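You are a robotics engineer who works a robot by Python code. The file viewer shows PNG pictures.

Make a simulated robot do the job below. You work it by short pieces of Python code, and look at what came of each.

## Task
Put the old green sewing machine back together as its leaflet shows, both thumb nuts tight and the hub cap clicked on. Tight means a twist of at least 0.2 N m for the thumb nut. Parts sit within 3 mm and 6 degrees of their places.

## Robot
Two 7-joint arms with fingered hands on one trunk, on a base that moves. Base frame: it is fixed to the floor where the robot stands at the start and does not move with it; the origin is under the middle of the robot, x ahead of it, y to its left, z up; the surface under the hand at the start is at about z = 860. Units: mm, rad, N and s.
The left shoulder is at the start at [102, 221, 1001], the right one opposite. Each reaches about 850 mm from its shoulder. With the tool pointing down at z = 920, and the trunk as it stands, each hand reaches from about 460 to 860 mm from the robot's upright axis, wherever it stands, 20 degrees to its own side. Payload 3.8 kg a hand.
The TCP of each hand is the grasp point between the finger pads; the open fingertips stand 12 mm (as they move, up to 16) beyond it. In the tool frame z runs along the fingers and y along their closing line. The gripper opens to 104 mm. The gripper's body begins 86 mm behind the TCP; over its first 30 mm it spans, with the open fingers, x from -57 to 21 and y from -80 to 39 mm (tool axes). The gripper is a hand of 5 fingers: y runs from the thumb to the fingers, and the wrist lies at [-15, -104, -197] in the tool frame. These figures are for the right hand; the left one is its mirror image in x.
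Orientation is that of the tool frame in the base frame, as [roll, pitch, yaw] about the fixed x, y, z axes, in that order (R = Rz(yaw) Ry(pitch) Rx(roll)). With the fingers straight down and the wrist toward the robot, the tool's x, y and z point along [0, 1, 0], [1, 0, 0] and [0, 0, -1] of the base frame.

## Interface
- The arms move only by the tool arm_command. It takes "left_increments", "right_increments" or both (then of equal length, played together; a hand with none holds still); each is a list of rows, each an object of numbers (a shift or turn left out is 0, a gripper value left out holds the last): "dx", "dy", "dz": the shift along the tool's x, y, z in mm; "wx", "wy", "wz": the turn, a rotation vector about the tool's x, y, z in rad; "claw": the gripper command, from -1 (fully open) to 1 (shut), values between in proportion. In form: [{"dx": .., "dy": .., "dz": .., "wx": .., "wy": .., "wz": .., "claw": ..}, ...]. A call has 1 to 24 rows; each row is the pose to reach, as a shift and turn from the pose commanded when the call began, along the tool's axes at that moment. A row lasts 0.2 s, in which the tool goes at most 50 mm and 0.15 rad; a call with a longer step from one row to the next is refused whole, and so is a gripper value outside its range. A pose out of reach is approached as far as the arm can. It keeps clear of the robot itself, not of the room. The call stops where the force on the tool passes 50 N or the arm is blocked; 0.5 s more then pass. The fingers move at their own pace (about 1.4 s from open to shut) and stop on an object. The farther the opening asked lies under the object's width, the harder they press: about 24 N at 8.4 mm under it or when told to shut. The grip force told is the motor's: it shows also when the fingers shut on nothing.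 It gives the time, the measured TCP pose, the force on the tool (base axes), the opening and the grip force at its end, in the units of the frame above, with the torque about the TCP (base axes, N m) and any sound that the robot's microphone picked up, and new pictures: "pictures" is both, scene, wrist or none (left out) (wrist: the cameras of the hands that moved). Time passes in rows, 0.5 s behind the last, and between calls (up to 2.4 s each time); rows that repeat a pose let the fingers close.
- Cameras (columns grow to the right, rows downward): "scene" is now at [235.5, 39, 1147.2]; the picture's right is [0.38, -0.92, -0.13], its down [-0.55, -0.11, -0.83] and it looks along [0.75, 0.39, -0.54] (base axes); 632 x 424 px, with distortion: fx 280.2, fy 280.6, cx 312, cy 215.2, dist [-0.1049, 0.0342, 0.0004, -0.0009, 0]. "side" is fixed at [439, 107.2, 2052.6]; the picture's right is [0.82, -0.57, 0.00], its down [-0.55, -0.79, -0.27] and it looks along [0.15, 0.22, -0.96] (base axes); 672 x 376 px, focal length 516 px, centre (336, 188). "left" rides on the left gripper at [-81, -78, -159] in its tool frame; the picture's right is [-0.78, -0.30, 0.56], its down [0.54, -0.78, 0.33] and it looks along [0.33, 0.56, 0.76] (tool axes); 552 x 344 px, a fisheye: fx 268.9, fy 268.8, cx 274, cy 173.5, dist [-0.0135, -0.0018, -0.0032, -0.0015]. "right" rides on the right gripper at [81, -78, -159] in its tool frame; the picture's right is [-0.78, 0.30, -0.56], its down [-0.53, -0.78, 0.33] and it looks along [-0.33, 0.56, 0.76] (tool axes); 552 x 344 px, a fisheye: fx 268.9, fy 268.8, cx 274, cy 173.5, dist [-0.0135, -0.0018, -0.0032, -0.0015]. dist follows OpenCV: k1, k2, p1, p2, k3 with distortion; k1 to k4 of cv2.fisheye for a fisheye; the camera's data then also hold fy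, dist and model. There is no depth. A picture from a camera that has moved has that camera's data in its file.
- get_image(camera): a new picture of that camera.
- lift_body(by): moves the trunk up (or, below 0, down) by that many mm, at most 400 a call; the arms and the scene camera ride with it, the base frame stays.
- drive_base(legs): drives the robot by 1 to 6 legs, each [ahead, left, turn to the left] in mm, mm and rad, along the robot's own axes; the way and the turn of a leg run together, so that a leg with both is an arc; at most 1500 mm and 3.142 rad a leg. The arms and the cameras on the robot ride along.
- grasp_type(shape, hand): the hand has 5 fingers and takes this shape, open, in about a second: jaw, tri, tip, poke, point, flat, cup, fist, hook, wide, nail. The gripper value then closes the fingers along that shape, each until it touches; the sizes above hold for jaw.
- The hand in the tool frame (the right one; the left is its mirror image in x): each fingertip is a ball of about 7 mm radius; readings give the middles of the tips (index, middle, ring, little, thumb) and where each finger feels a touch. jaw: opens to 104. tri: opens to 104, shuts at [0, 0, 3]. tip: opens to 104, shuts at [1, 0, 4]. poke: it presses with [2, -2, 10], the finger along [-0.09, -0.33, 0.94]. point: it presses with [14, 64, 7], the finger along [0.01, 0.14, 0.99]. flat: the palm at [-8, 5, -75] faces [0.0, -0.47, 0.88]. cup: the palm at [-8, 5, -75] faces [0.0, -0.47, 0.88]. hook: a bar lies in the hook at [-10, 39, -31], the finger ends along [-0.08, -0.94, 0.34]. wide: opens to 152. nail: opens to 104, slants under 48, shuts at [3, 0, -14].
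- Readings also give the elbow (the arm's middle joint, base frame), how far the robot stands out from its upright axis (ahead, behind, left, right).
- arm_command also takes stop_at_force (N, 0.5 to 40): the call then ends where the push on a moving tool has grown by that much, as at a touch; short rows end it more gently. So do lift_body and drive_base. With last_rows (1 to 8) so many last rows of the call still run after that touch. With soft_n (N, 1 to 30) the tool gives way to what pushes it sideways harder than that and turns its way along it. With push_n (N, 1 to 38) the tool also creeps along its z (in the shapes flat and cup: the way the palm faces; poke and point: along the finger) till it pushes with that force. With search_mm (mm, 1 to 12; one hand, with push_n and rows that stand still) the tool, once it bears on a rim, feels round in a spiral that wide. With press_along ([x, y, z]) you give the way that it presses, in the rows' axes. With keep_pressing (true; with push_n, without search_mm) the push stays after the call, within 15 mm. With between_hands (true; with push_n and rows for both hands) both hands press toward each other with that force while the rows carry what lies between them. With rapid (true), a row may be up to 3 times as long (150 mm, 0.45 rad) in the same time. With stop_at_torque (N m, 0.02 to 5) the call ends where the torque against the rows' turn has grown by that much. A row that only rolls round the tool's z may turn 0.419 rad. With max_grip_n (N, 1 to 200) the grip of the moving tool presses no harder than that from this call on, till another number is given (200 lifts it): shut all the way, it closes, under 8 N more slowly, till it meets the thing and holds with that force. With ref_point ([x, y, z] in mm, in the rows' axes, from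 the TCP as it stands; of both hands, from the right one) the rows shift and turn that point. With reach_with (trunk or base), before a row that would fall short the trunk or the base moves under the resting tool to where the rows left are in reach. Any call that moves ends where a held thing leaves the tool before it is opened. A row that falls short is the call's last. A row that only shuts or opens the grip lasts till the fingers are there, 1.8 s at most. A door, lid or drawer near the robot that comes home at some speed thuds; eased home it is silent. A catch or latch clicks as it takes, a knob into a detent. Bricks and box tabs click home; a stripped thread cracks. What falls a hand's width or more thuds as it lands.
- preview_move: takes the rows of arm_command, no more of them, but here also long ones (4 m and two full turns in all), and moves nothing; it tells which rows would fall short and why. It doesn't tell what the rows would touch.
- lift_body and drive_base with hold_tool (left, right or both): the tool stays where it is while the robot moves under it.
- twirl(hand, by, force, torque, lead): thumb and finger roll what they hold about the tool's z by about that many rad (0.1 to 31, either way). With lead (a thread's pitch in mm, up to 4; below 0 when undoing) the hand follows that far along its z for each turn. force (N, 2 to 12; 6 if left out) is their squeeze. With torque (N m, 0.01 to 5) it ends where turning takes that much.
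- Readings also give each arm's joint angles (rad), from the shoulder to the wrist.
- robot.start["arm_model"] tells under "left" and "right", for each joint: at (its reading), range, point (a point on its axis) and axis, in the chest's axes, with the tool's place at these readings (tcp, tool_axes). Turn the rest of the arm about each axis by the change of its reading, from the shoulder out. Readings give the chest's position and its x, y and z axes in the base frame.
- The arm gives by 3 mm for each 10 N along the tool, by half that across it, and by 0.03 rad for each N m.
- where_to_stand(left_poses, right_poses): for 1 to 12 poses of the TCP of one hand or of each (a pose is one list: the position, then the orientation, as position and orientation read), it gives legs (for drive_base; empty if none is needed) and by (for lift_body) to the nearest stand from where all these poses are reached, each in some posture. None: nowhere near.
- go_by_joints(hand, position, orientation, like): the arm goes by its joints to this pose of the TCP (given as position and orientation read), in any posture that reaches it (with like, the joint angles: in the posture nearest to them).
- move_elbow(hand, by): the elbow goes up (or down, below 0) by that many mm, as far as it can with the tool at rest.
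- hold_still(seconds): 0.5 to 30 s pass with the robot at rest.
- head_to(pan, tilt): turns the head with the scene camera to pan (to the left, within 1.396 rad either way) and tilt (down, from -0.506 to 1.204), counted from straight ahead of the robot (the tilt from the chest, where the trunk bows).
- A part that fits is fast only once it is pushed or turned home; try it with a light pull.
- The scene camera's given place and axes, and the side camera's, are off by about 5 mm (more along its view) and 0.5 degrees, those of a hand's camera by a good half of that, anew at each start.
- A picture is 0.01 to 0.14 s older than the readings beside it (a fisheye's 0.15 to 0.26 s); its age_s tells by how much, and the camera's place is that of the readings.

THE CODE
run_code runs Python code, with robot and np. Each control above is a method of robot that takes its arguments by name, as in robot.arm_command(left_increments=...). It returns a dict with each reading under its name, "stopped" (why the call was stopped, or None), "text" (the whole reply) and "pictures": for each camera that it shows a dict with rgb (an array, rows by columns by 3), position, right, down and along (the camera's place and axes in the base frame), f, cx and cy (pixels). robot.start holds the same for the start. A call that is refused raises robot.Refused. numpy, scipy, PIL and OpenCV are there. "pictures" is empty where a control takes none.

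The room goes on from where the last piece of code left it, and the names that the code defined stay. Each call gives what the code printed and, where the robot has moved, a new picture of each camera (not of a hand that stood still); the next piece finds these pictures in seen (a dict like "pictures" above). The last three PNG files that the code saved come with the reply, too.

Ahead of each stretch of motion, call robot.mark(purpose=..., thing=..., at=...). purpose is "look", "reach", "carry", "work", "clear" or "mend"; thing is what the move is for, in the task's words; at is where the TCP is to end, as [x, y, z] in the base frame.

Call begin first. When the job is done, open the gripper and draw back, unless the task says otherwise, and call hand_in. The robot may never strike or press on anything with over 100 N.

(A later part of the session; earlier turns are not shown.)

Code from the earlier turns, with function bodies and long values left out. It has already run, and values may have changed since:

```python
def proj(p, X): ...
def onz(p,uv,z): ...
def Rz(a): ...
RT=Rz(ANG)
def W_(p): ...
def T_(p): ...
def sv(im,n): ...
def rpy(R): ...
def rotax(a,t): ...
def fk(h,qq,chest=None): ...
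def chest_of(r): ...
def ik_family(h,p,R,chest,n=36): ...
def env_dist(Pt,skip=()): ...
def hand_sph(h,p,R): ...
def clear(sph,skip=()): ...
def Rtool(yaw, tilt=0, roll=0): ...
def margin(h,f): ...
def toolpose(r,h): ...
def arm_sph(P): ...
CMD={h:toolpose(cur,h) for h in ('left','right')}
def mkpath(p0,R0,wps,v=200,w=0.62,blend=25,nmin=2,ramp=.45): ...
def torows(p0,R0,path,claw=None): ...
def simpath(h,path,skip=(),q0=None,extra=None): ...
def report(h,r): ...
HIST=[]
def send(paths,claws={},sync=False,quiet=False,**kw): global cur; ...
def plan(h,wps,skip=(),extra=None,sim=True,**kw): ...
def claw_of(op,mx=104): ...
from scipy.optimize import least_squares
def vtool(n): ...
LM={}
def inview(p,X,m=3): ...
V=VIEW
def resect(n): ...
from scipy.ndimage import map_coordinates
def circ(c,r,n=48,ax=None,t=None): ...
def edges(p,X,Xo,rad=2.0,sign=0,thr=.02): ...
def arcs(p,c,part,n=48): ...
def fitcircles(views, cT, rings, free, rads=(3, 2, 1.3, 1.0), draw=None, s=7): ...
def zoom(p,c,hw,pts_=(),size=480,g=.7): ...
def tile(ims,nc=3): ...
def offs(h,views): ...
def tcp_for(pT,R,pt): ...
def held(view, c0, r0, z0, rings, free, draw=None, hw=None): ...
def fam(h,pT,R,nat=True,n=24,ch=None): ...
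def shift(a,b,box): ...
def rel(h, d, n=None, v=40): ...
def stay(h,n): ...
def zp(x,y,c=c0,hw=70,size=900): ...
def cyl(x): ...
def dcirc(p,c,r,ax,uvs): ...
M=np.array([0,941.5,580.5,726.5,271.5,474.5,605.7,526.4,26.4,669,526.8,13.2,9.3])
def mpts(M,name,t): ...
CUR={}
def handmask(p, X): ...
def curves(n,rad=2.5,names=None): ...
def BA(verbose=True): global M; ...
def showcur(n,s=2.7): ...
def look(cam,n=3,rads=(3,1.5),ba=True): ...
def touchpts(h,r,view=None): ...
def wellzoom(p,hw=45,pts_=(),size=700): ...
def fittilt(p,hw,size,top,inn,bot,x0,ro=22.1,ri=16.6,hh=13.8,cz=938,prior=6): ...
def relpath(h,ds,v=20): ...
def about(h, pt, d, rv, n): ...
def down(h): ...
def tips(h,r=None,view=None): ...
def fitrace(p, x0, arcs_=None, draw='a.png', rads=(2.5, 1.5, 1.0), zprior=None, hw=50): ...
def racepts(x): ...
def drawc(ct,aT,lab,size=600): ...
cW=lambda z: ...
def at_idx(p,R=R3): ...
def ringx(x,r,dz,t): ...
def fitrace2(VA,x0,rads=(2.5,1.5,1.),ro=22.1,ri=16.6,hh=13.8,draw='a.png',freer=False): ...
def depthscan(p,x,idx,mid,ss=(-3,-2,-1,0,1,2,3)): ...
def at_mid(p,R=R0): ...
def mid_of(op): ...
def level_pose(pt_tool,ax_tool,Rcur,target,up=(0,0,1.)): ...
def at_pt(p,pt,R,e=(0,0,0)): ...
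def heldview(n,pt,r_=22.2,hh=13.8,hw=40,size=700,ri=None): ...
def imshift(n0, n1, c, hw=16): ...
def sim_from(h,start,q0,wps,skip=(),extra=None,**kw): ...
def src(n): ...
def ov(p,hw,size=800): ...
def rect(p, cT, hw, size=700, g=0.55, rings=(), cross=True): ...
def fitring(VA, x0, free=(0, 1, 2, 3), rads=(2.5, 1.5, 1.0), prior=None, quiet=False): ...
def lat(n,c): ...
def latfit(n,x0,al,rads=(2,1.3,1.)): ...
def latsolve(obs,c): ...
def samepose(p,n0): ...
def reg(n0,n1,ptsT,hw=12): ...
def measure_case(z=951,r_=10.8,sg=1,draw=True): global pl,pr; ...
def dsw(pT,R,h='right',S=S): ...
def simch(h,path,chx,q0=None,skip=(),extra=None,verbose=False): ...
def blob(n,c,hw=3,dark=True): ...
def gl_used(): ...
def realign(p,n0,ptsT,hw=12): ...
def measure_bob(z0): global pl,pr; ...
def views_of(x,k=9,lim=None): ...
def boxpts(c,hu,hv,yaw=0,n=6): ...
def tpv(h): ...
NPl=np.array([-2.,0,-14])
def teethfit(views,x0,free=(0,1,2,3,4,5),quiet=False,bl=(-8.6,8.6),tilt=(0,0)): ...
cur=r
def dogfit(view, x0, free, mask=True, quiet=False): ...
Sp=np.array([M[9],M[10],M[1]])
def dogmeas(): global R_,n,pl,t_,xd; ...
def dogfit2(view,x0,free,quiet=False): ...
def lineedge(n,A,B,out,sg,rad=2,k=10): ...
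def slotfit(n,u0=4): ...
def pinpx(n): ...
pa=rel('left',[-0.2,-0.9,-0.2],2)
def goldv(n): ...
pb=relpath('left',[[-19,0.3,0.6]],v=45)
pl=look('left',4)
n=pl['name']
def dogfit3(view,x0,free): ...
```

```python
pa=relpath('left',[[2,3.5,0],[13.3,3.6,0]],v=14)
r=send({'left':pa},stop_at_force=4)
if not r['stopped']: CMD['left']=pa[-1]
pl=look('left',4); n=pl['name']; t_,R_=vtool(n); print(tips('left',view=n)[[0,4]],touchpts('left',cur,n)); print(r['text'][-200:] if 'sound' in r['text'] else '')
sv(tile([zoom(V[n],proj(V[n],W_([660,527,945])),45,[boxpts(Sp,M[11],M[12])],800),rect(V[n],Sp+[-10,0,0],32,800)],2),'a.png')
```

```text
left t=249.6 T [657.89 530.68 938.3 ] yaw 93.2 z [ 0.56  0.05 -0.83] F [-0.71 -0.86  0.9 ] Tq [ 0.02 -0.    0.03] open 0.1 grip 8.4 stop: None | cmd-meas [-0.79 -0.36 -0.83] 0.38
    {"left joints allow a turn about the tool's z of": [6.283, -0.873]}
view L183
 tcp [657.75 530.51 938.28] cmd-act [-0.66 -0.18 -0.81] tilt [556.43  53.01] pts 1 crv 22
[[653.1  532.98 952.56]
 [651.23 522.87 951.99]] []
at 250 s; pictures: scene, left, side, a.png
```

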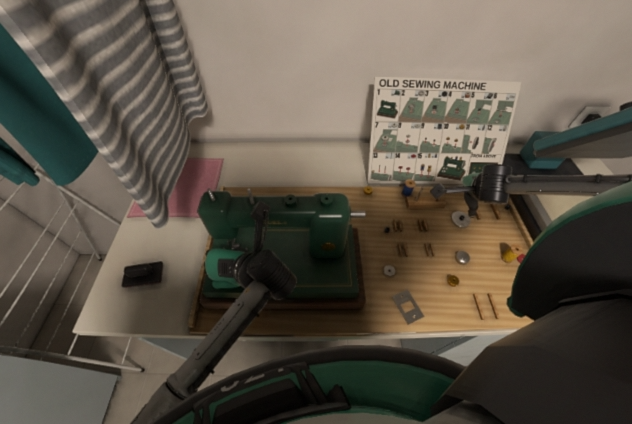

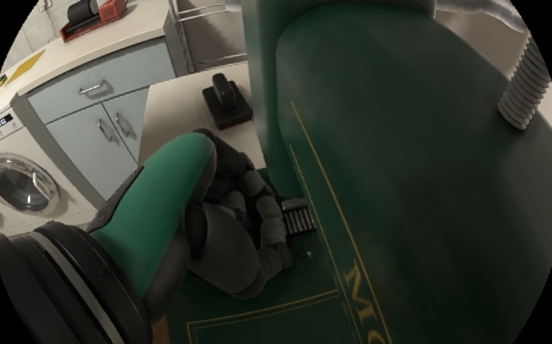

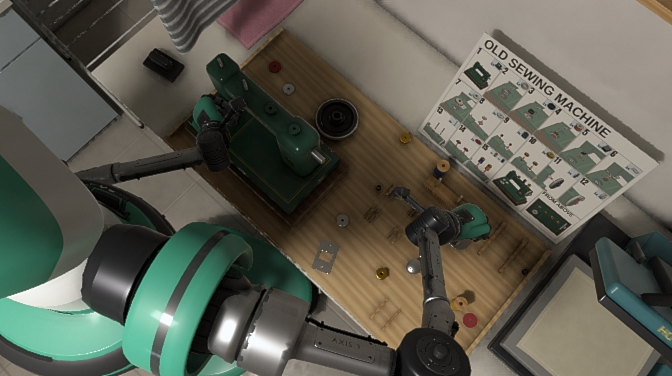

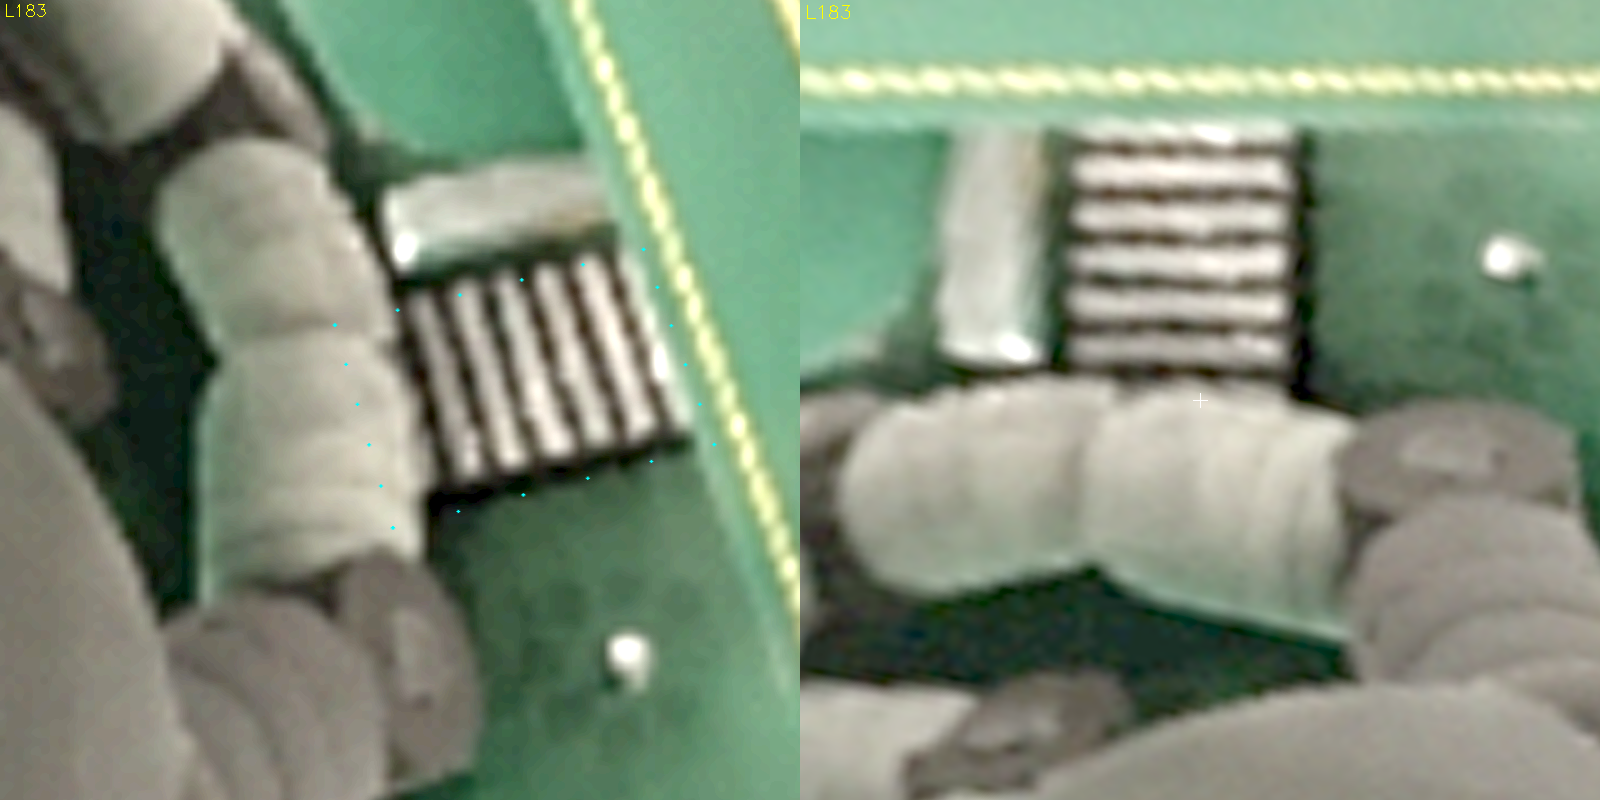

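```python
print(dogfit3('L183',[669.8,527,944.9,0,0,0],(0,1,2,3,4)))
def platemodel(x):
    # x: u,v,z,yaw(long axis),half length,half width,window half (long),window half (wide),hole dist,hole r
    ca,sa=np.cos(np.radians(x[3])),np.sin(np.radians(x[3])); ea=np.array([ca,sa,0]); eb=np.array([-sa,ca,0]); c=np.array(x[:3]); s=np.linspace(-.85,.85,10)[:,None]; E={}
    for sg,nm in ((1,'p'),(-1,'m')):
        E['end'+nm]=(c+sg*x[4]*ea+s*x[5]*eb,np.tile(sg*ea,(10,1))); E['side'+nm]=(c+sg*x[5]*eb+s*x[4]*ea,np.tile(sg*eb,(10,1)))
        E['wend'+nm]=(c+sg*x[6]*ea+s*x[7]*eb,np.tile(-sg*ea,(10,1))); E['wside'+nm]=(c+sg*x[7]*eb+s*x[6]*ea,np.tile(-sg*eb,(10,1)))
        t=np.linspace(0,2*np.pi,12,endpoint=False); d=np.c_[np.cos(t),np.sin(t),0*t]; E['hole'+nm]=(c+sg*x[8]*ea+x[9]*d,-d)
    return E
def platefit(VE,x0,free,rads=(2.5,1.5,1.),draw=None,hw=50):
    x=np.array(x0,float); free=list(free)
    for rad in rads:
        D=[]; E=platemodel(x)
        for n,names in VE.items():
            for k in names:
                X,o=E[k]; uv,nr,ok=edges(V[n],X@RT.T,(X+o)@RT.T,rad,0,.05); ok&=np.array([inview(V[n],q,2) for q in X@RT.T]); D.append((n,k,ok,uv[ok],nr[ok]))
        def f(y):
            xx=x.copy(); xx[free]=y; E=platemodel(xx); return np.concatenate([((proj(V[n],E[k][0][ok]@RT.T)-uv)*nr).sum(1) for n,k,ok,uv,nr in D if ok.any()])
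        so=least_squares(f,x[free],loss='cauchy',f_scale=.25); x[free]=so.x
    print(x.round(2),'n',len(so.fun),'med %.2f'%np.median(np.abs(so.fun)))
    if draw: E=platemodel(x); P=np.vstack([E[k][0] for k in E])@RT.T; sv(tile([zoom(V[n],proj(V[n],W_(x[:3])),hw,[P],800) for n in VE],2),draw)
    return x
ALLP=['endp','endm','sidep','sidem','wendp','wendm','wsidep','wsidem','holep','holem']
xp=platefit({'R130':['endp','endm','sidem','wendp','wendm','wsidep','wsidem','holep','holem','sidep']},[557.2,136,874.7,23,35,21.7,9.7,13.8,25.8,2.5],(0,1,3,4,5,6,7,8,9),draw='a.png')
xp2=platefit({'R133':['endp','endm','sidem','wendp','wendm','wsidep','wsidem','holep','holem','sidep']},xp+np.array([1.5,1,0,0,0,0,0,0,0,0]),(0,1,3,4,5,6,7,8,9))
for nm,v_ in (('R',500.3),('L',553.5)):
    ob=[]
    for k in ('L18','L19','L96','R127','L163','L165','L172','L182'):
        x_=W_([669.5,v_,946]); 
        if nm=='R' and k=='R127' or nm=='L' and k=='L182': continue
        ob.append(k)
    globals()['pv'+nm]=ob
sv(tile([zoom(V[k],proj(V[k],W_([669.5,v_,944])),9,[circ(W_([669.5,v_,942]),2,12),circ(W_([669.5,v_,947]),2,12)],300) for v_,ks in ((500.6,['L18','L19','L165','L172','L182']),(553.2,['L18','L19','L165','L172','R127'])) for k in ks],5),'b.png')
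```

```text
L183 [670.65 526.88 945.72  -0.73  -2.18   0.  ] rms 0.65
[670.65 526.88 945.72  -0.73  -2.18   0.  ]
[556.95 135.58 874.7   22.69  36.25  21.99   9.79  13.88  25.66   2.36] n 92 med 0.13
[558.49 137.17 874.7   22.71  35.35  22.44   9.59  13.79  26.11   1.96] n 96 med 0.13
at 250 s; pictures: a.png, b.png
```

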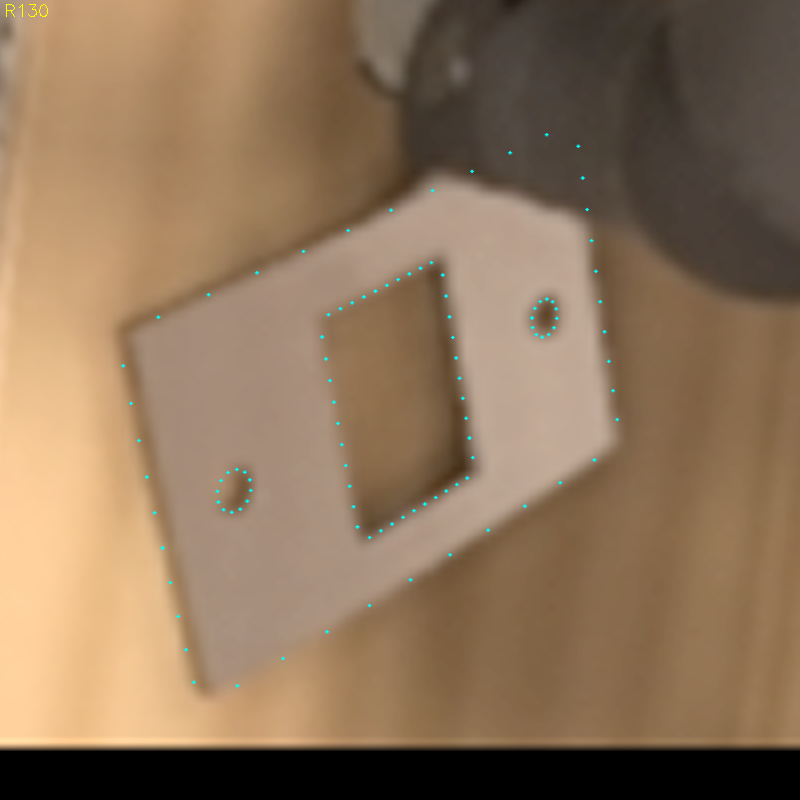

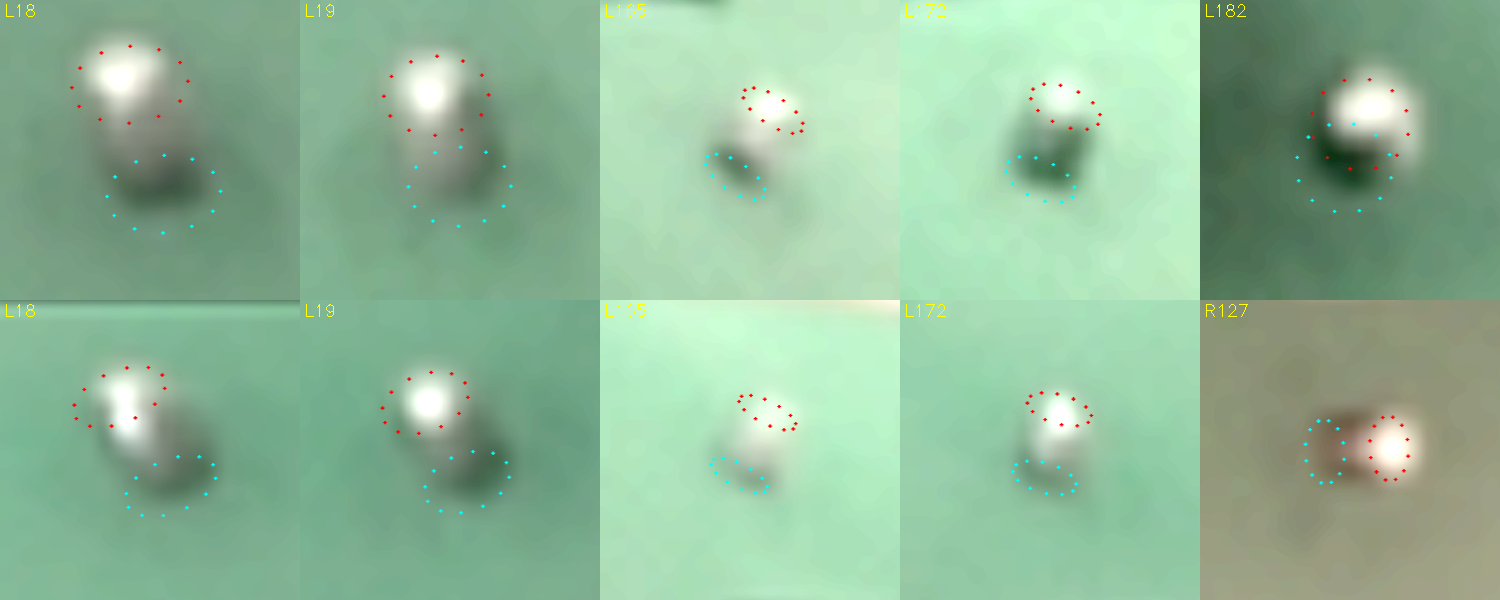

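```python
xp=np.array([557.7,136.4,874.7,22.7,35,22,9.75,13.85,26,2.4])
for tilt in (34,36,38):
    for eu in (-4,-6,-8):
        R=Rtool(90,-tilt); t=tcp_for([669.6+eu,527-22.4,943.9+7.6],R,NPl); hs=hand_sph('left',W_(t),R); D=env_dist(T_(hs[:,:3]),('bed',))
        L=sorted((round(float(D[k][i]-hs[i,3]),1),k,i) for k in D for i in range(len(hs)))[:4]; print(tilt,eu,L,T_(W_(t)+R@[-81,-78,-159]).round())
ea=np.array([np.cos(np.radians(22.7)),np.sin(np.radians(22.7)),0]); eb=np.array([-ea[1],ea[0],0])
G=np.array([xp[0],xp[1],880.0])-22.4*ea+6*eb; Rp=Rtool(22.7,-36); print(G)
p0=T_(CMD['left'][0]); R0=CMD['left'][1]
wps=[(p0+[-22,0,6],None),([590,490,965],Rtool(85,-35)),([530,350,960],Rtool(55,-36)),([525,190,925],Rtool(28,-36)),at_pt(G+[0,0,24],NPl,Rp),at_pt(G+[0,0,12],NPl,Rp)]
path=plan('left',wps,v=190,blend=20); simpath('left',path[2:])
for i in range(len(path)): print(i,clear(hand_sph('left',*path[i])),end='; ')
```

```text
34 -4 [(-3.3, 'foot', 15), (2.0, 'foot', 14), (3.6, 'boss1', 25), (4.3, 'head', 10)] [ 650.  427. 1116.]
34 -6 [(-3.3, 'foot', 15), (4.0, 'foot', 14), (4.7, 'boss1', 25), (6.3, 'head', 10)] [ 648.  427. 1116.]
34 -8 [(-2.8, 'foot', 15), (6.0, 'boss1', 25), (6.0, 'foot', 14), (8.3, 'head', 10)] [ 646.  427. 1116.]
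36 -4 [(-3.2, 'foot', 15), (3.4, 'foot', 14), (6.4, 'head', 10), (7.0, 'boss1', 25)] [ 644.  427. 1115.]
36 -6 [(-3.1, 'foot', 15), (5.4, 'foot', 14), (8.4, 'boss1', 25), (8.4, 'head', 10)] [ 642.  427. 1115.]
36 -8 [(-2.4, 'foot', 15), (7.4, 'foot', 14), (9.9, 'boss1', 25), (10.1, 'arm', 25)] [ 640.  427. 1115.]
38 -4 [(-3.1, 'foot', 15), (4.8, 'foot', 14), (8.5, 'head', 10), (10.4, 'arm', 25)] [ 639.  427. 1114.]
38 -6 [(-2.8, 'foot', 15), (6.8, 'foot', 14), (10.5, 'head', 10), (11.5, 'arm', 25)] [ 637.  427. 1114.]
38 -8 [(-2.0, 'foot', 15), (8.8, 'foot', 14), (12.5, 'head', 10), (12.7, 'arm', 25)] [ 635.  427. 1114.]
[534.72 133.29 880.  ]
 sim left rows 16 ik True hand (6.4, 'bed', 20, 0) arm (111.9, 'arm', 11, 0) jmargin 0.24 elbow [ 277.  505. 1103.] q [ 0.14 -0.16 -1.59  1.28 -0.67 -1.02  2.13]
 preview: left hand would fall short: row 10, 11, 12, 13, 14, 15, 16 (row 10: the arm would meet the robot's body; short by 18.0 mm and 0.052 rad; another posture of the arm reaches the last pose; with reach_with the robot looks for a place from which the rows are in reach)
 sim left rows 14 ik True hand (13.8, 'table', 20, 13) arm (163.7, 'pillar', 11, 0) jmargin 0.24 elbow [ 277.  505. 1103.] q [ 0.14 -0.16 -1.59  1.28 -0.67 -1.02  2.13]
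0 (6.4, 'bed', 20); 1 (13.2, 'bed', 20); 2 (28.9, 'bed', 18); 3 (35.4, 'bed', 24); 4 (38.1, 'bed', 24); 5 (43.4, 'bed', 16); 6 (44.3, 'bed', 15); 7 (45.2, 'bed', 15); 8 (38.2, 'bed', 15); 9 (30.1, 'bed', 15); 10 (22.1, 'bed', 15); 11 (20.0, 'bed', 15); 12 (30.3, 'plinth', 18); 13 (31.5, 'plinth', 13); 14 (20.6, 'table', 20); 15 (13.8, 'table', 20);
at 250 s; pictures: scene, side
```

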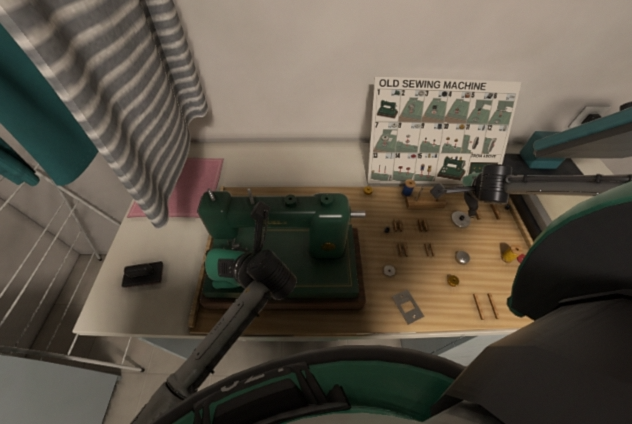

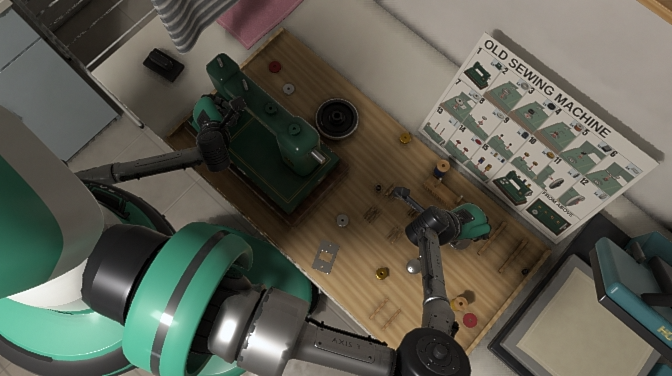

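```python
ch=chest_of(cur); tP=tcp_for(G,Rp,NPl)
print('chest',T_(ch[0]), 'now q',cur['left_joint angles'],T_(cur['left_elbow']))
for f in ik_family('left',W_(tP),Rp,ch):
    P=fk('left',f,ch)[2]; print(f.round(2),'elbow',T_(P[3]).round(),'wrist',T_(P[5]).round(),'m %.2f'%margin('left',f),clear(arm_sph(P)))
Rq=Rtool(90,-36); tQ=tcp_for([663.6,504.6,951.5],Rq,NPl)
ws=robot.where_to_stand(left_poses=[[*W_(tP),*rpy(Rp)],[*W_(tQ),*rpy(Rq)]]); print(ws['text'])
```

```text
chest [ 251.54  342.36 1382.8 ] now q [0.176, 0.14, -0.97, 1.653, -0.646, -1.656, 2.379] [ 269.82  602.38 1095.9 ]
[-0.45 -0.37 -0.92  1.22 -1.24 -0.54  1.72] elbow [ 164.  411. 1137.] wrist [ 391.  205. 1018.] m 0.04 (165.0, 'table', 11)
[-0.45 -0.37 -0.92  1.22  1.9   0.54 -1.42] elbow [ 164.  411. 1137.] wrist [ 391.  205. 1018.] m 0.04 (165.0, 'table', 11)
[-0.36 -0.31 -1.03  1.22 -1.15 -0.63  1.78] elbow [ 176.  431. 1124.] wrist [ 392.  205. 1018.] m 0.09 (163.1, 'table', 11)
[-0.36 -0.31 -1.03  1.22  2.    0.63 -1.36] elbow [ 176.  431. 1124.] wrist [ 391.  205. 1018.] m 0.09 (163.2, 'table', 11)
[-0.26 -0.26 -1.14  1.22 -1.05 -0.71  1.85] elbow [ 192.  449. 1114.] wrist [ 392.  205. 1018.] m 0.14 (161.2, 'table', 11)
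[-0.26 -0.26 -1.14  1.22  2.09  0.71 -1.29] elbow [ 192.  449. 1114.] wrist [ 391.  205. 1018.] m 0.14 (161.3, 'table', 11)
[-0.16 -0.22 -1.26  1.22 -0.96 -0.79  1.93] elbow [ 211.  466. 1106.] wrist [ 392.  205. 1018.] m 0.18 (159.4, 'table', 11)
[-0.16 -0.22 -1.26  1.22  2.18  0.79 -1.21] elbow [ 211.  466. 1106.] wrist [ 391.  205. 1018.] m 0.18 (159.5, 'table', 11)
[-0.05 -0.19 -1.37  1.22 -0.87 -0.87  2.01] elbow [ 233.  481. 1102.] wrist [ 392.  205. 1018.] m 0.21 (157.7, 'table', 11)
[-0.05 -0.19 -1.37  1.22  2.28  0.87 -1.14] elbow [ 233.  481. 1102.] wrist [ 392.  205. 1018.] m 0.21 (157.8, 'table', 11)
[ 0.05 -0.18 -1.49  1.22 -0.77 -0.94  2.09] elbow [ 257.  494. 1101.] wrist [ 392.  205. 1018.] m 0.22 (156.2, 'table', 11)
[ 0.05 -0.18 -1.49  1.22  2.37  0.94 -1.05] elbow [ 257.  494. 1101.] wrist [ 392.  205. 1018.] m 0.22 (156.3, 'table', 11)
[ 0.16 -0.18 -1.61  1.22 -0.67 -1.    2.17] elbow [ 281.  503. 1104.] wrist [ 392.  205. 1018.] m 0.23 (154.9, 'table', 11)
[ 0.16 -0.18 -1.61  1.22  2.47  1.   -0.97] elbow [ 281.  503. 1104.] wrist [ 392.  205. 1018.] m 0.23 (155.0, 'table', 11)
[ 0.27 -0.19 -1.73  1.22 -0.57 -1.06  2.26] elbow [ 307.  510. 1110.] wrist [ 392.  205. 1018.] m 0.21 (153.9, 'table', 11)
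[ 0.27 -0.19 -1.73  1.22  2.57  1.06 -0.88] elbow [ 307.  510. 1110.] wrist [ 392.  205. 1018.] m 0.21 (154.0, 'table', 11)
[ 0.37 -0.21 -1.85  1.22 -0.47 -1.1   2.36] elbow [ 331.  513. 1120.] wrist [ 392.  205. 1018.] m 0.19 (153.2, 'table', 11)
[ 0.37 -0.21 -1.85  1.22  2.67  1.1  -0.78] elbow [ 331.  513. 1120.] wrist [ 392.  205. 1018.] m 0.19 (153.3, 'table', 11)
[ 0.47 -0.24 -1.97  1.22 -0.36 -1.14  2.45] elbow [ 355.  512. 1132.] wrist [ 392.  205. 1018.] m 0.16 (152.9, 'table', 11)
[ 0.47 -0.24 -1.97  1.22  2.78  1.14 -0.69] elbow [ 355.  512. 1132.] wrist [ 392.  205. 1018.] m 0.09 (153.0, 'table', 11)
[ 0.57 -0.29 -2.08  1.22 -0.26 -1.17  2.55] elbow [ 377.  508. 1146.] wrist [ 392.  205. 1018.] m 0.11 (152.9, 'table', 11)
[ 0.67 -0.35 -2.19  1.22 -0.15 -1.19  2.65] elbow [ 397.  501. 1163.] wrist [ 392.  205. 1018.] m 0.05 (153.3, 'table', 11)
legs: []
by: -100.0
at 250 s; pictures: scene, side
```

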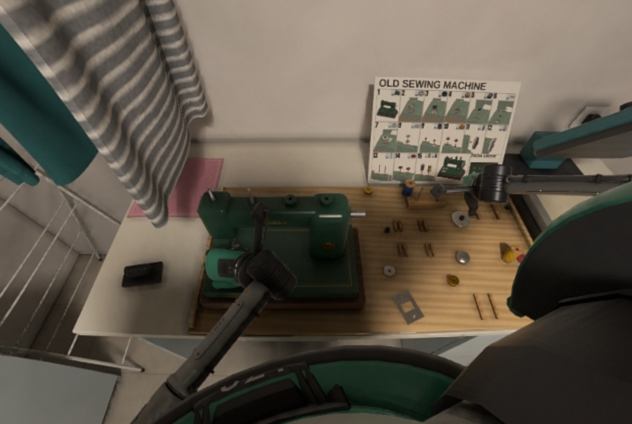

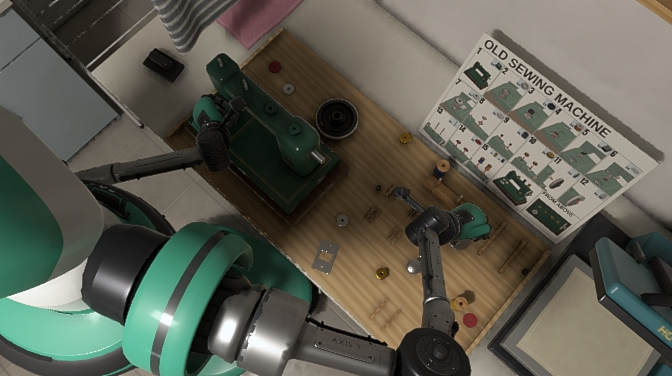

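```python
for mid in ([([595,480,968],Rtool(80,-33)),([590,340,975],Rtool(45,-30)),([570,200,960],Rtool(25,-33))],
            [([595,480,968],Rtool(88,-30)),([580,330,975],Rtool(70,-22)),([570,170,950],Rtool(45,-28))],
            [([595,480,968],Rtool(88,-30)),([580,320,975],Rtool(80,-22)),([580,130,950],Rtool(60,-28))]):
    wps=[(p0+[-22,0,6],None)]+mid+[at_pt(G+[0,0,24],NPl,Rp),at_pt(G+[0,0,12],NPl,Rp)]
    path=plan('left',wps,v=190,blend=20); print(min(clear(hand_sph('left',*a)) for a in path[2:-2]))
```

```text
sim left rows 17 ik True hand (6.4, 'bed', 20, 0) arm (112.0, 'arm', 11, 0) jmargin 0.24 elbow [ 276.  505. 1103.] q [ 0.14 -0.16 -1.59  1.28 -0.67 -1.02  2.12]
 preview: every row is in reach
(21.7, 'pillar', 15)
 sim left rows 17 ik True hand (6.4, 'bed', 20, 0) arm (111.9, 'arm', 11, 0) jmargin 0.13 elbow [ 289.  509. 1105.] q [ 0.19 -0.17 -1.64  1.28 -0.63 -1.05  2.17]
 preview: left hand would fall short: row 11, 12, 13, 14 (row 11: the arm would meet the robot's body; short by 22.0 mm and 0.052 rad; another posture of the arm reaches the last pose; with reach_with the robot looks for a place from which the rows are in reach)
(31.6, 'bed', 24)
 sim left rows 20 ik False hand (6.5, 'bed', 20, 0) arm (112.0, 'arm', 11, 0) jmargin 0.01 elbow [ 268.  502. 1102.] q [ 0.11 -0.16 -1.55  1.28 -0.7  -1.    2.1 ]
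 preview: left hand would fall short: row 9, 10, 11, 12, 13, 14, 15, 16, 17, 18 (row 9: the arm would meet the robot's body; short by 29.0 mm and 0.052 rad; another posture of the arm reaches the last pose; with reach_with the robot looks for a place from which the rows are in reach)
(31.9, 'bed', 24)
at 250 s; pictures: scene, side
```

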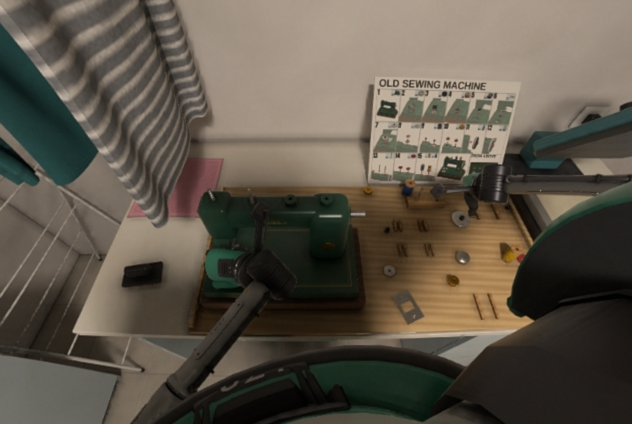

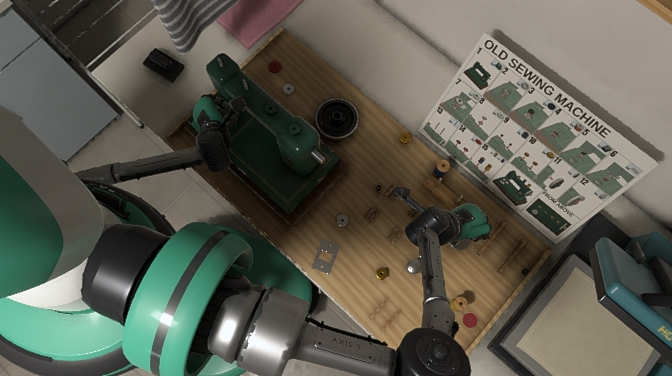

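```python
mid=[([595,480,968],Rtool(80,-33)),([590,340,975],Rtool(45,-30)),([570,200,960],Rtool(25,-33))]
wps=[(p0+[-22,0,6],None)]+mid+[at_pt(G+[0,0,24],NPl,Rp),at_pt(G+[0,0,11],NPl,Rp)]
path=plan('left',wps,v=190,blend=20)
robot.mark(purpose='reach',thing='needle plate',at=[float(x) for x in path[-1][0]])
r=send({'left':path+[path[-1]]},{'left':[claw_of(1)]*3+[claw_of(31)]})
if not r['stopped']: CMD['left']=path[-1]
pl=look('left',5); n=pl['name']; t_,R_=vtool(n); print('nail pt',T_(t_+R_@NPl)); print(tips('left',view=n)[[0,4]])
xq=platefit({n:['endp','sidem','wendp','wsidem','holep','sidep','wendm','endm','holem']},xp,(0,1,3),draw='a.png',hw=70)
```

```text
sim left rows 17 ik True hand (6.4, 'bed', 20, 0) arm (112.0, 'arm', 11, 0) jmargin 0.24 elbow [ 276.  505. 1103.] q [ 0.14 -0.16 -1.59  1.27 -0.67 -1.02  2.13]
 preview: every row is in reach
left t=253.7 T [537.57 128.14 879.  ] yaw 22.8 z [ 0.23 -0.54 -0.81] F [ 0.2  -0.46 -0.8 ] Tq [ 0.02 -0.02  0.01] open 31.3 grip 0.0 stop: None | cmd-meas [-0.3  -0.95 -0.5 ] 0.13
    {"left joints allow a turn about the tool's z of": [2.094, 0.0]}
view L184
 tcp [537.32 128.13 878.21] cmd-act [-0.05 -0.94  0.29] tilt [ 228.78 -541.18] pts 1 crv 48
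nail pt [534.74 134.22 890.72]
[[555.86 143.33 891.33]
 [512.55 125.32 891.63]]
[558.02 136.97 874.7   22.45  35.    22.     9.75  13.85  26.     2.4 ] n 63 med 0.28
at 254 s; pictures: scene, left, side, a.png
```

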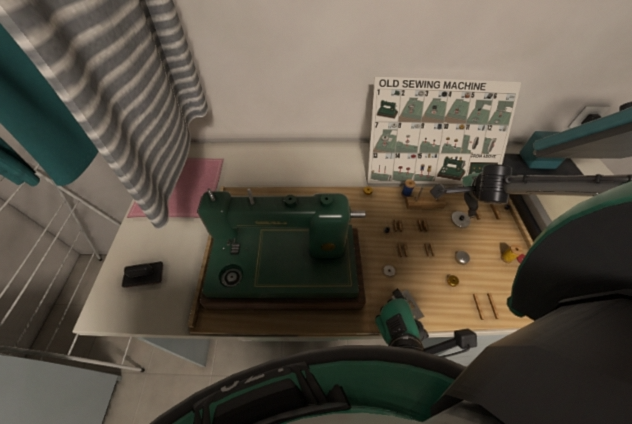

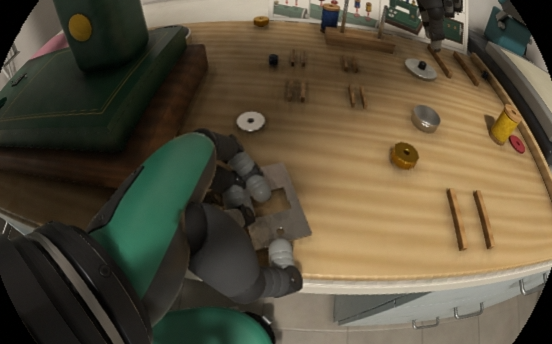

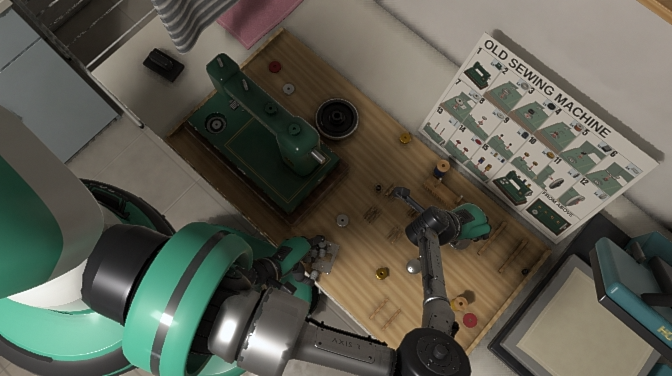

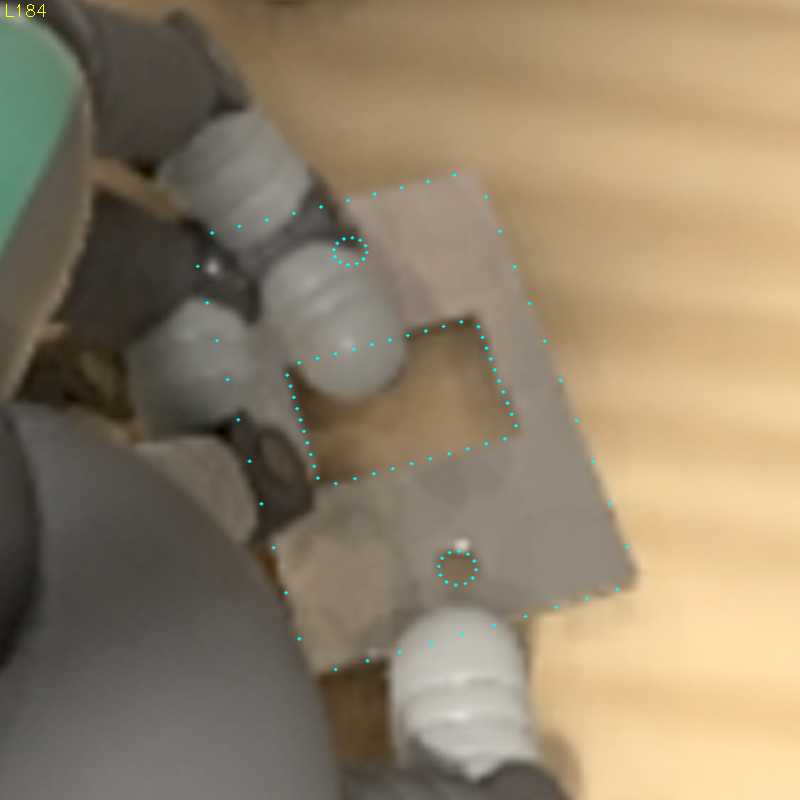

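```python
LM['plate']['gone']=True; Lplate0=n
pa=relpath('left',[[0.3,-0.2,-9.3]],v=30)
r=send({'left':pa}); CMD['left']=pa[-1]
r=send({'left':stay('left',5)},push_n=3,press_along=down('left'),keep_pressing=True); CMD['left']=pa[-1]
pl=look('left',4); n=pl['name']; t_,R_=vtool(n); print('nail pt',T_(t_+R_@NPl)); print(tips('left',view=n),touchpts('left',cur,n))
xq=platefit({n:['endp','sidem','wendp','wsidem','holep','sidep','wendm','endm','holem']},xq,(0,1,3),draw='a.png',hw=70)
```

```text
left t=254.8 T [538.01 127.83 869.5 ] yaw 22.7 z [ 0.23 -0.54 -0.81] F [-0.91  0.51  1.3 ] Tq [0.07 0.02 0.02] open 31.3 grip 0.1 stop: None | cmd-meas [-0.44 -0.84 -0.3 ] 0.08
    {'left_touch': [None, None, None, [49.8, 16.3, -38.8], None], "left joints allow a turn about the tool's z of": [2.094, 0.0]}
left t=255.9 T [536.32 127.6  868.8 ] yaw 22.6 z [ 0.23 -0.54 -0.81] F [-0.05  0.22  2.6 ] Tq [ 0.18  0.04 -0.02] open 31.3 grip 0.1 stop: None | cmd-meas [ 1.25 -0.61  0.4 ] 0.22
    {'left_mean force': [-0.02, 0.17, 2.2], 'left_still pressing with': 3, 'left_touch': [None, None, None, [46.9, 11.3, -41.1], None], 'right_mean force': [0.02, 0.22, 0.14], "left joints allow a turn about the tool's z of": [2.094, 0.0]}
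view L185
 tcp [536.44 127.6  868.77] cmd-act [ 1.13 -0.61  0.43] tilt [ 228.06 -538.76] pts 1 crv 49
nail pt [533.88 133.65 881.29]
[[555.01 142.72 881.94]
 [518.87 157.91 901.89]
 [509.67 173.9  898.54]
 [503.61 184.97 897.99]
 [511.67 124.79 882.17]] [None, None, None, array([522.82, 189.21, 874.69]), None]
[558.21 136.51 874.7   23.01  35.    22.     9.75  13.85  26.     2.4 ] n 61 med 0.33
at 256 s; pictures: scene, left, side, a.png
```

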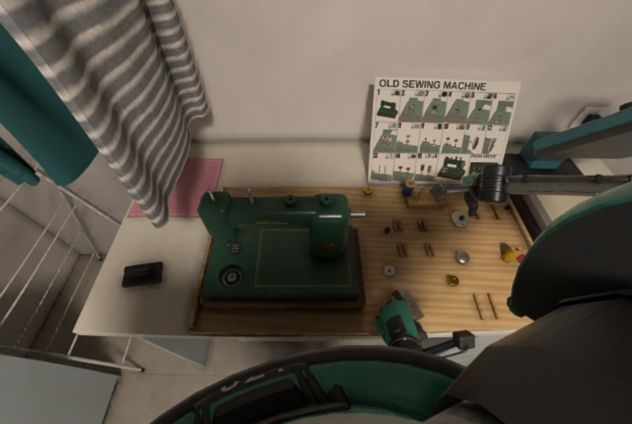

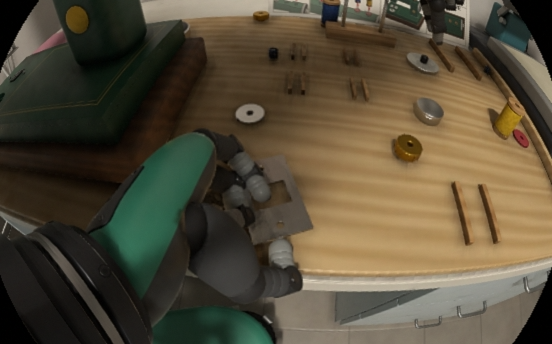

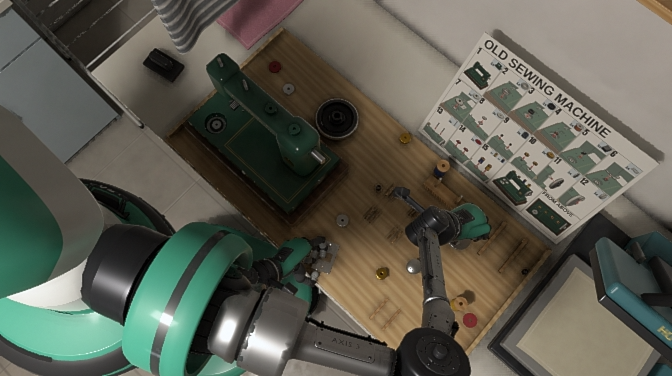

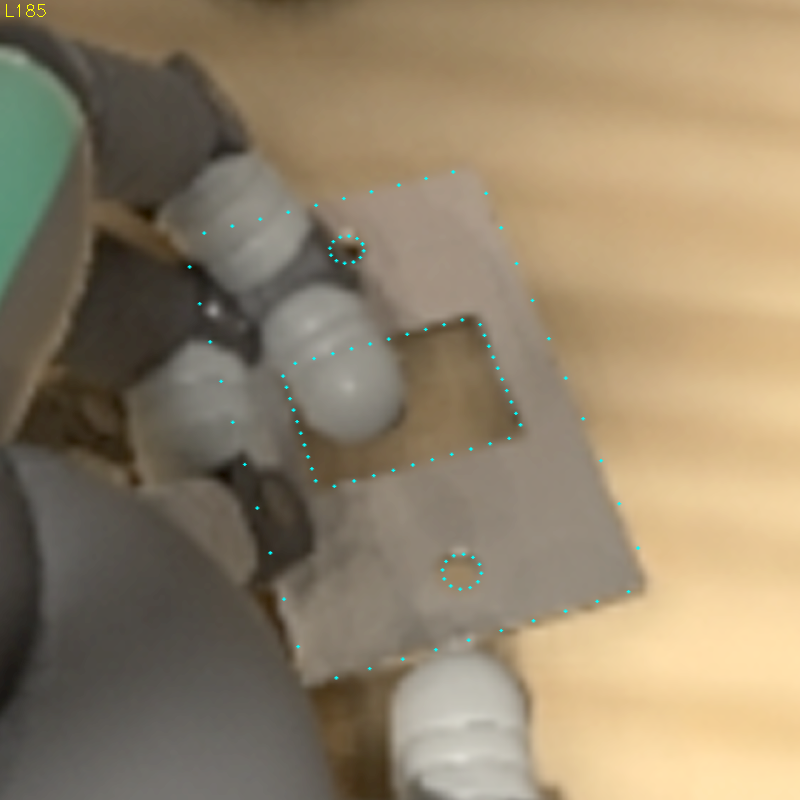

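```python
p_,R0=CMD['left']; Rp=Rtool(22.7,-33)
b0=p_+R0@NPl-Rp@NPl+W_([0.6,0.3,0])
pa=mkpath(p_,R0,[(b0,Rp)],v=10,w=.15,ramp=.1)
r=send({'left':pa+[pa[-1]]*4},push_n=3,press_along=down('left'),keep_pressing=True); CMD['left']=pa[-1]
pl=look('left',4); n=pl['name']; t_,R_=vtool(n); print('nail pt',T_(t_+R_@NPl)); print(tips('left',view=n)[[0,4]],touchpts('left',cur,n))
xq=platefit({n:['endp','sidem','wendp','wsidem','holep','sidep','wendm','endm','holem']},xq,(0,1,3),draw='a.png',hw=70)
```

```text
left t=257.0 T [536.65 129.06 867.4 ] yaw 22.7 z [ 0.21 -0.5  -0.84] F [-0.5 -0.4  0.9] Tq [-0.    0.03 -0.03] open 31.4 grip 0.0 stop: None | cmd-meas [ 1.26 -1.16  1.47] 0.22
    {'left_still pressing with': 3, 'left hand out of reach, approached as far as the arm can': "row 3 (row 3: the arm would meet the robot's body; short by 0.0 mm and 0.0 rad)", "left joints allow a turn about the tool's z of": [2.094, 0.0]}
view L186
 tcp [537.51 128.32 866.82] cmd-act [ 0.41 -0.41  2.05] tilt [ 213.52 -502.72] pts 1 crv 48
nail pt [535.17 133.81 879.64]
[[556.3  142.88 880.3 ]
 [512.99 124.89 880.53]] []
[558.49 136.63 874.7   22.64  35.    22.     9.75  13.85  26.     2.4 ] n 66 med 0.31
at 257 s; pictures: scene, side, a.png
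```

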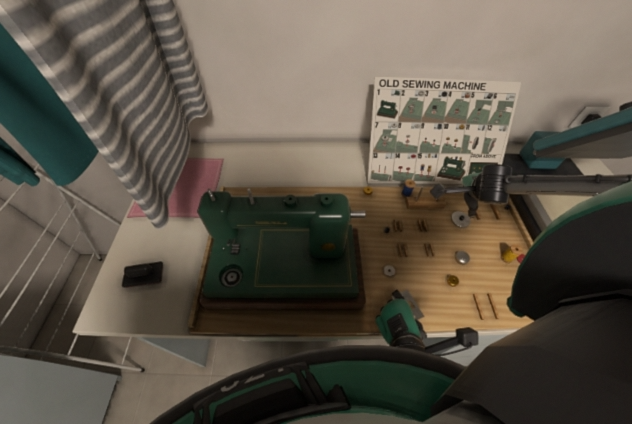

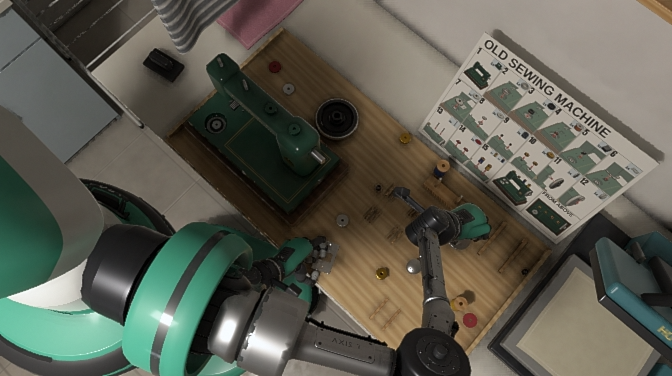

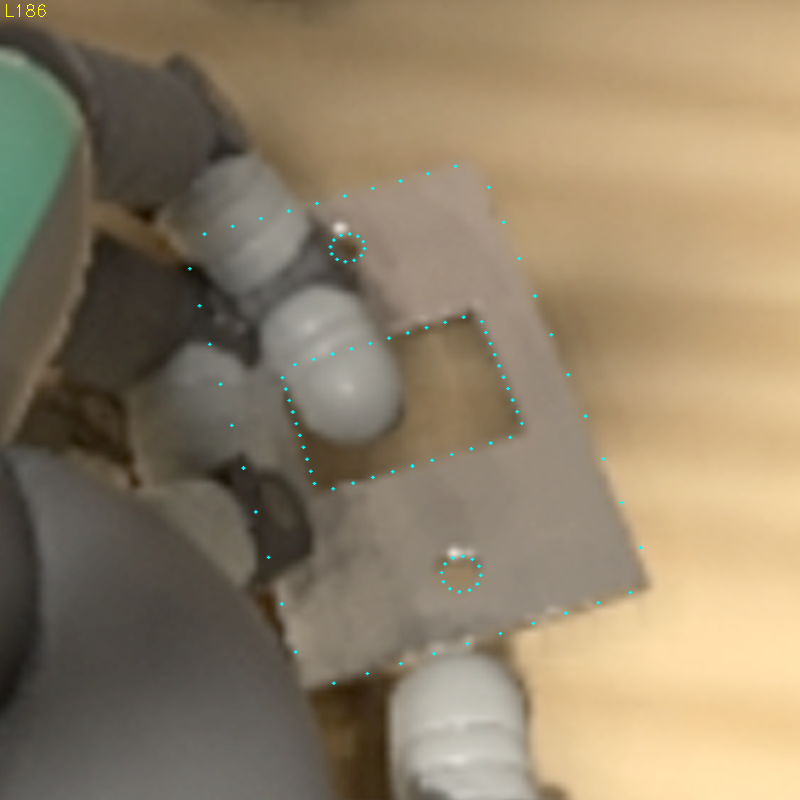

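```python
print(T_(cur['left_elbow']),cur['left_joint angles'])
r=robot.move_elbow(hand='left',by=25); cur=r; HIST.append(r); report('left',r); print(T_(cur['left_elbow']),cur['left_joint angles'])
CMD['left']=toolpose(r,'left')
pv=robot.preview_move(left_increments=torows(*CMD['left'],rel('left',[0,0,-5],2))); print(pv['text'][:300])
pl=look('left',4); n=pl['name']; t_,R_=vtool(n); print('nail pt',T_(t_+R_@NPl)); print(tips('left',view=n)[[0,4]],touchpts('left',cur,n))
xq=platefit({n:['endp','sidem','wendp','wsidem','holep','sidep','wendm','endm','holem']},xq,(0,1,3),draw='a.png',hw=70)
```

```text
[ 290.36  500.08 1108.1 ] [0.192, -0.199, -1.642, 1.213, -0.611, -1.056, 2.145]
left t=257.7 T [536.73 128.94 867.2 ] yaw 22.7 z [ 0.21 -0.5  -0.84] F [0.26 0.25 1.2 ] Tq [ 0.03 -0.01 -0.02] open 31.8 grip 0.2 stop: None | cmd-meas [ 1.19 -1.04  1.67] 0.22
    {'left_touch': [None, None, [35.6, 23.9, -28.3], None, [3.1, -26.0, -7.9]], 'left hand out of reach, approached as far as the arm can': 'row 1'}
[ 290.36  500.08 1108.1 ] [0.192, -0.201, -1.644, 1.211, -0.613, -1.056, 2.145]
every row is in reach
left fingertips at the last pose, as now bent (base frame): [[511.0, 262.0, 875.0], [473.0, 269.0, 897.0], [460.0, 282.0, 894.0], [451.0, 291.0, 893.0], [473.0, 236.0, 877.0]]
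view L187
 tcp [537.42 128.28 867.15] cmd-act [-0.69  0.66  0.05] tilt [ 214.22 -502.22] pts 1 crv 49
nail pt [535.06 133.77 879.97]
[[556.2  142.83 880.66]
 [513.16 125.73 882.65]] [None, None, array([541.89, 179.28, 871.5 ]), None, array([510.76, 124.57, 871.99])]
[558.59 135.99 874.7   23.38  35.    22.     9.75  13.85  26.     2.4 ] n 63 med 0.27
at 258 s; pictures: scene, side, a.png
```

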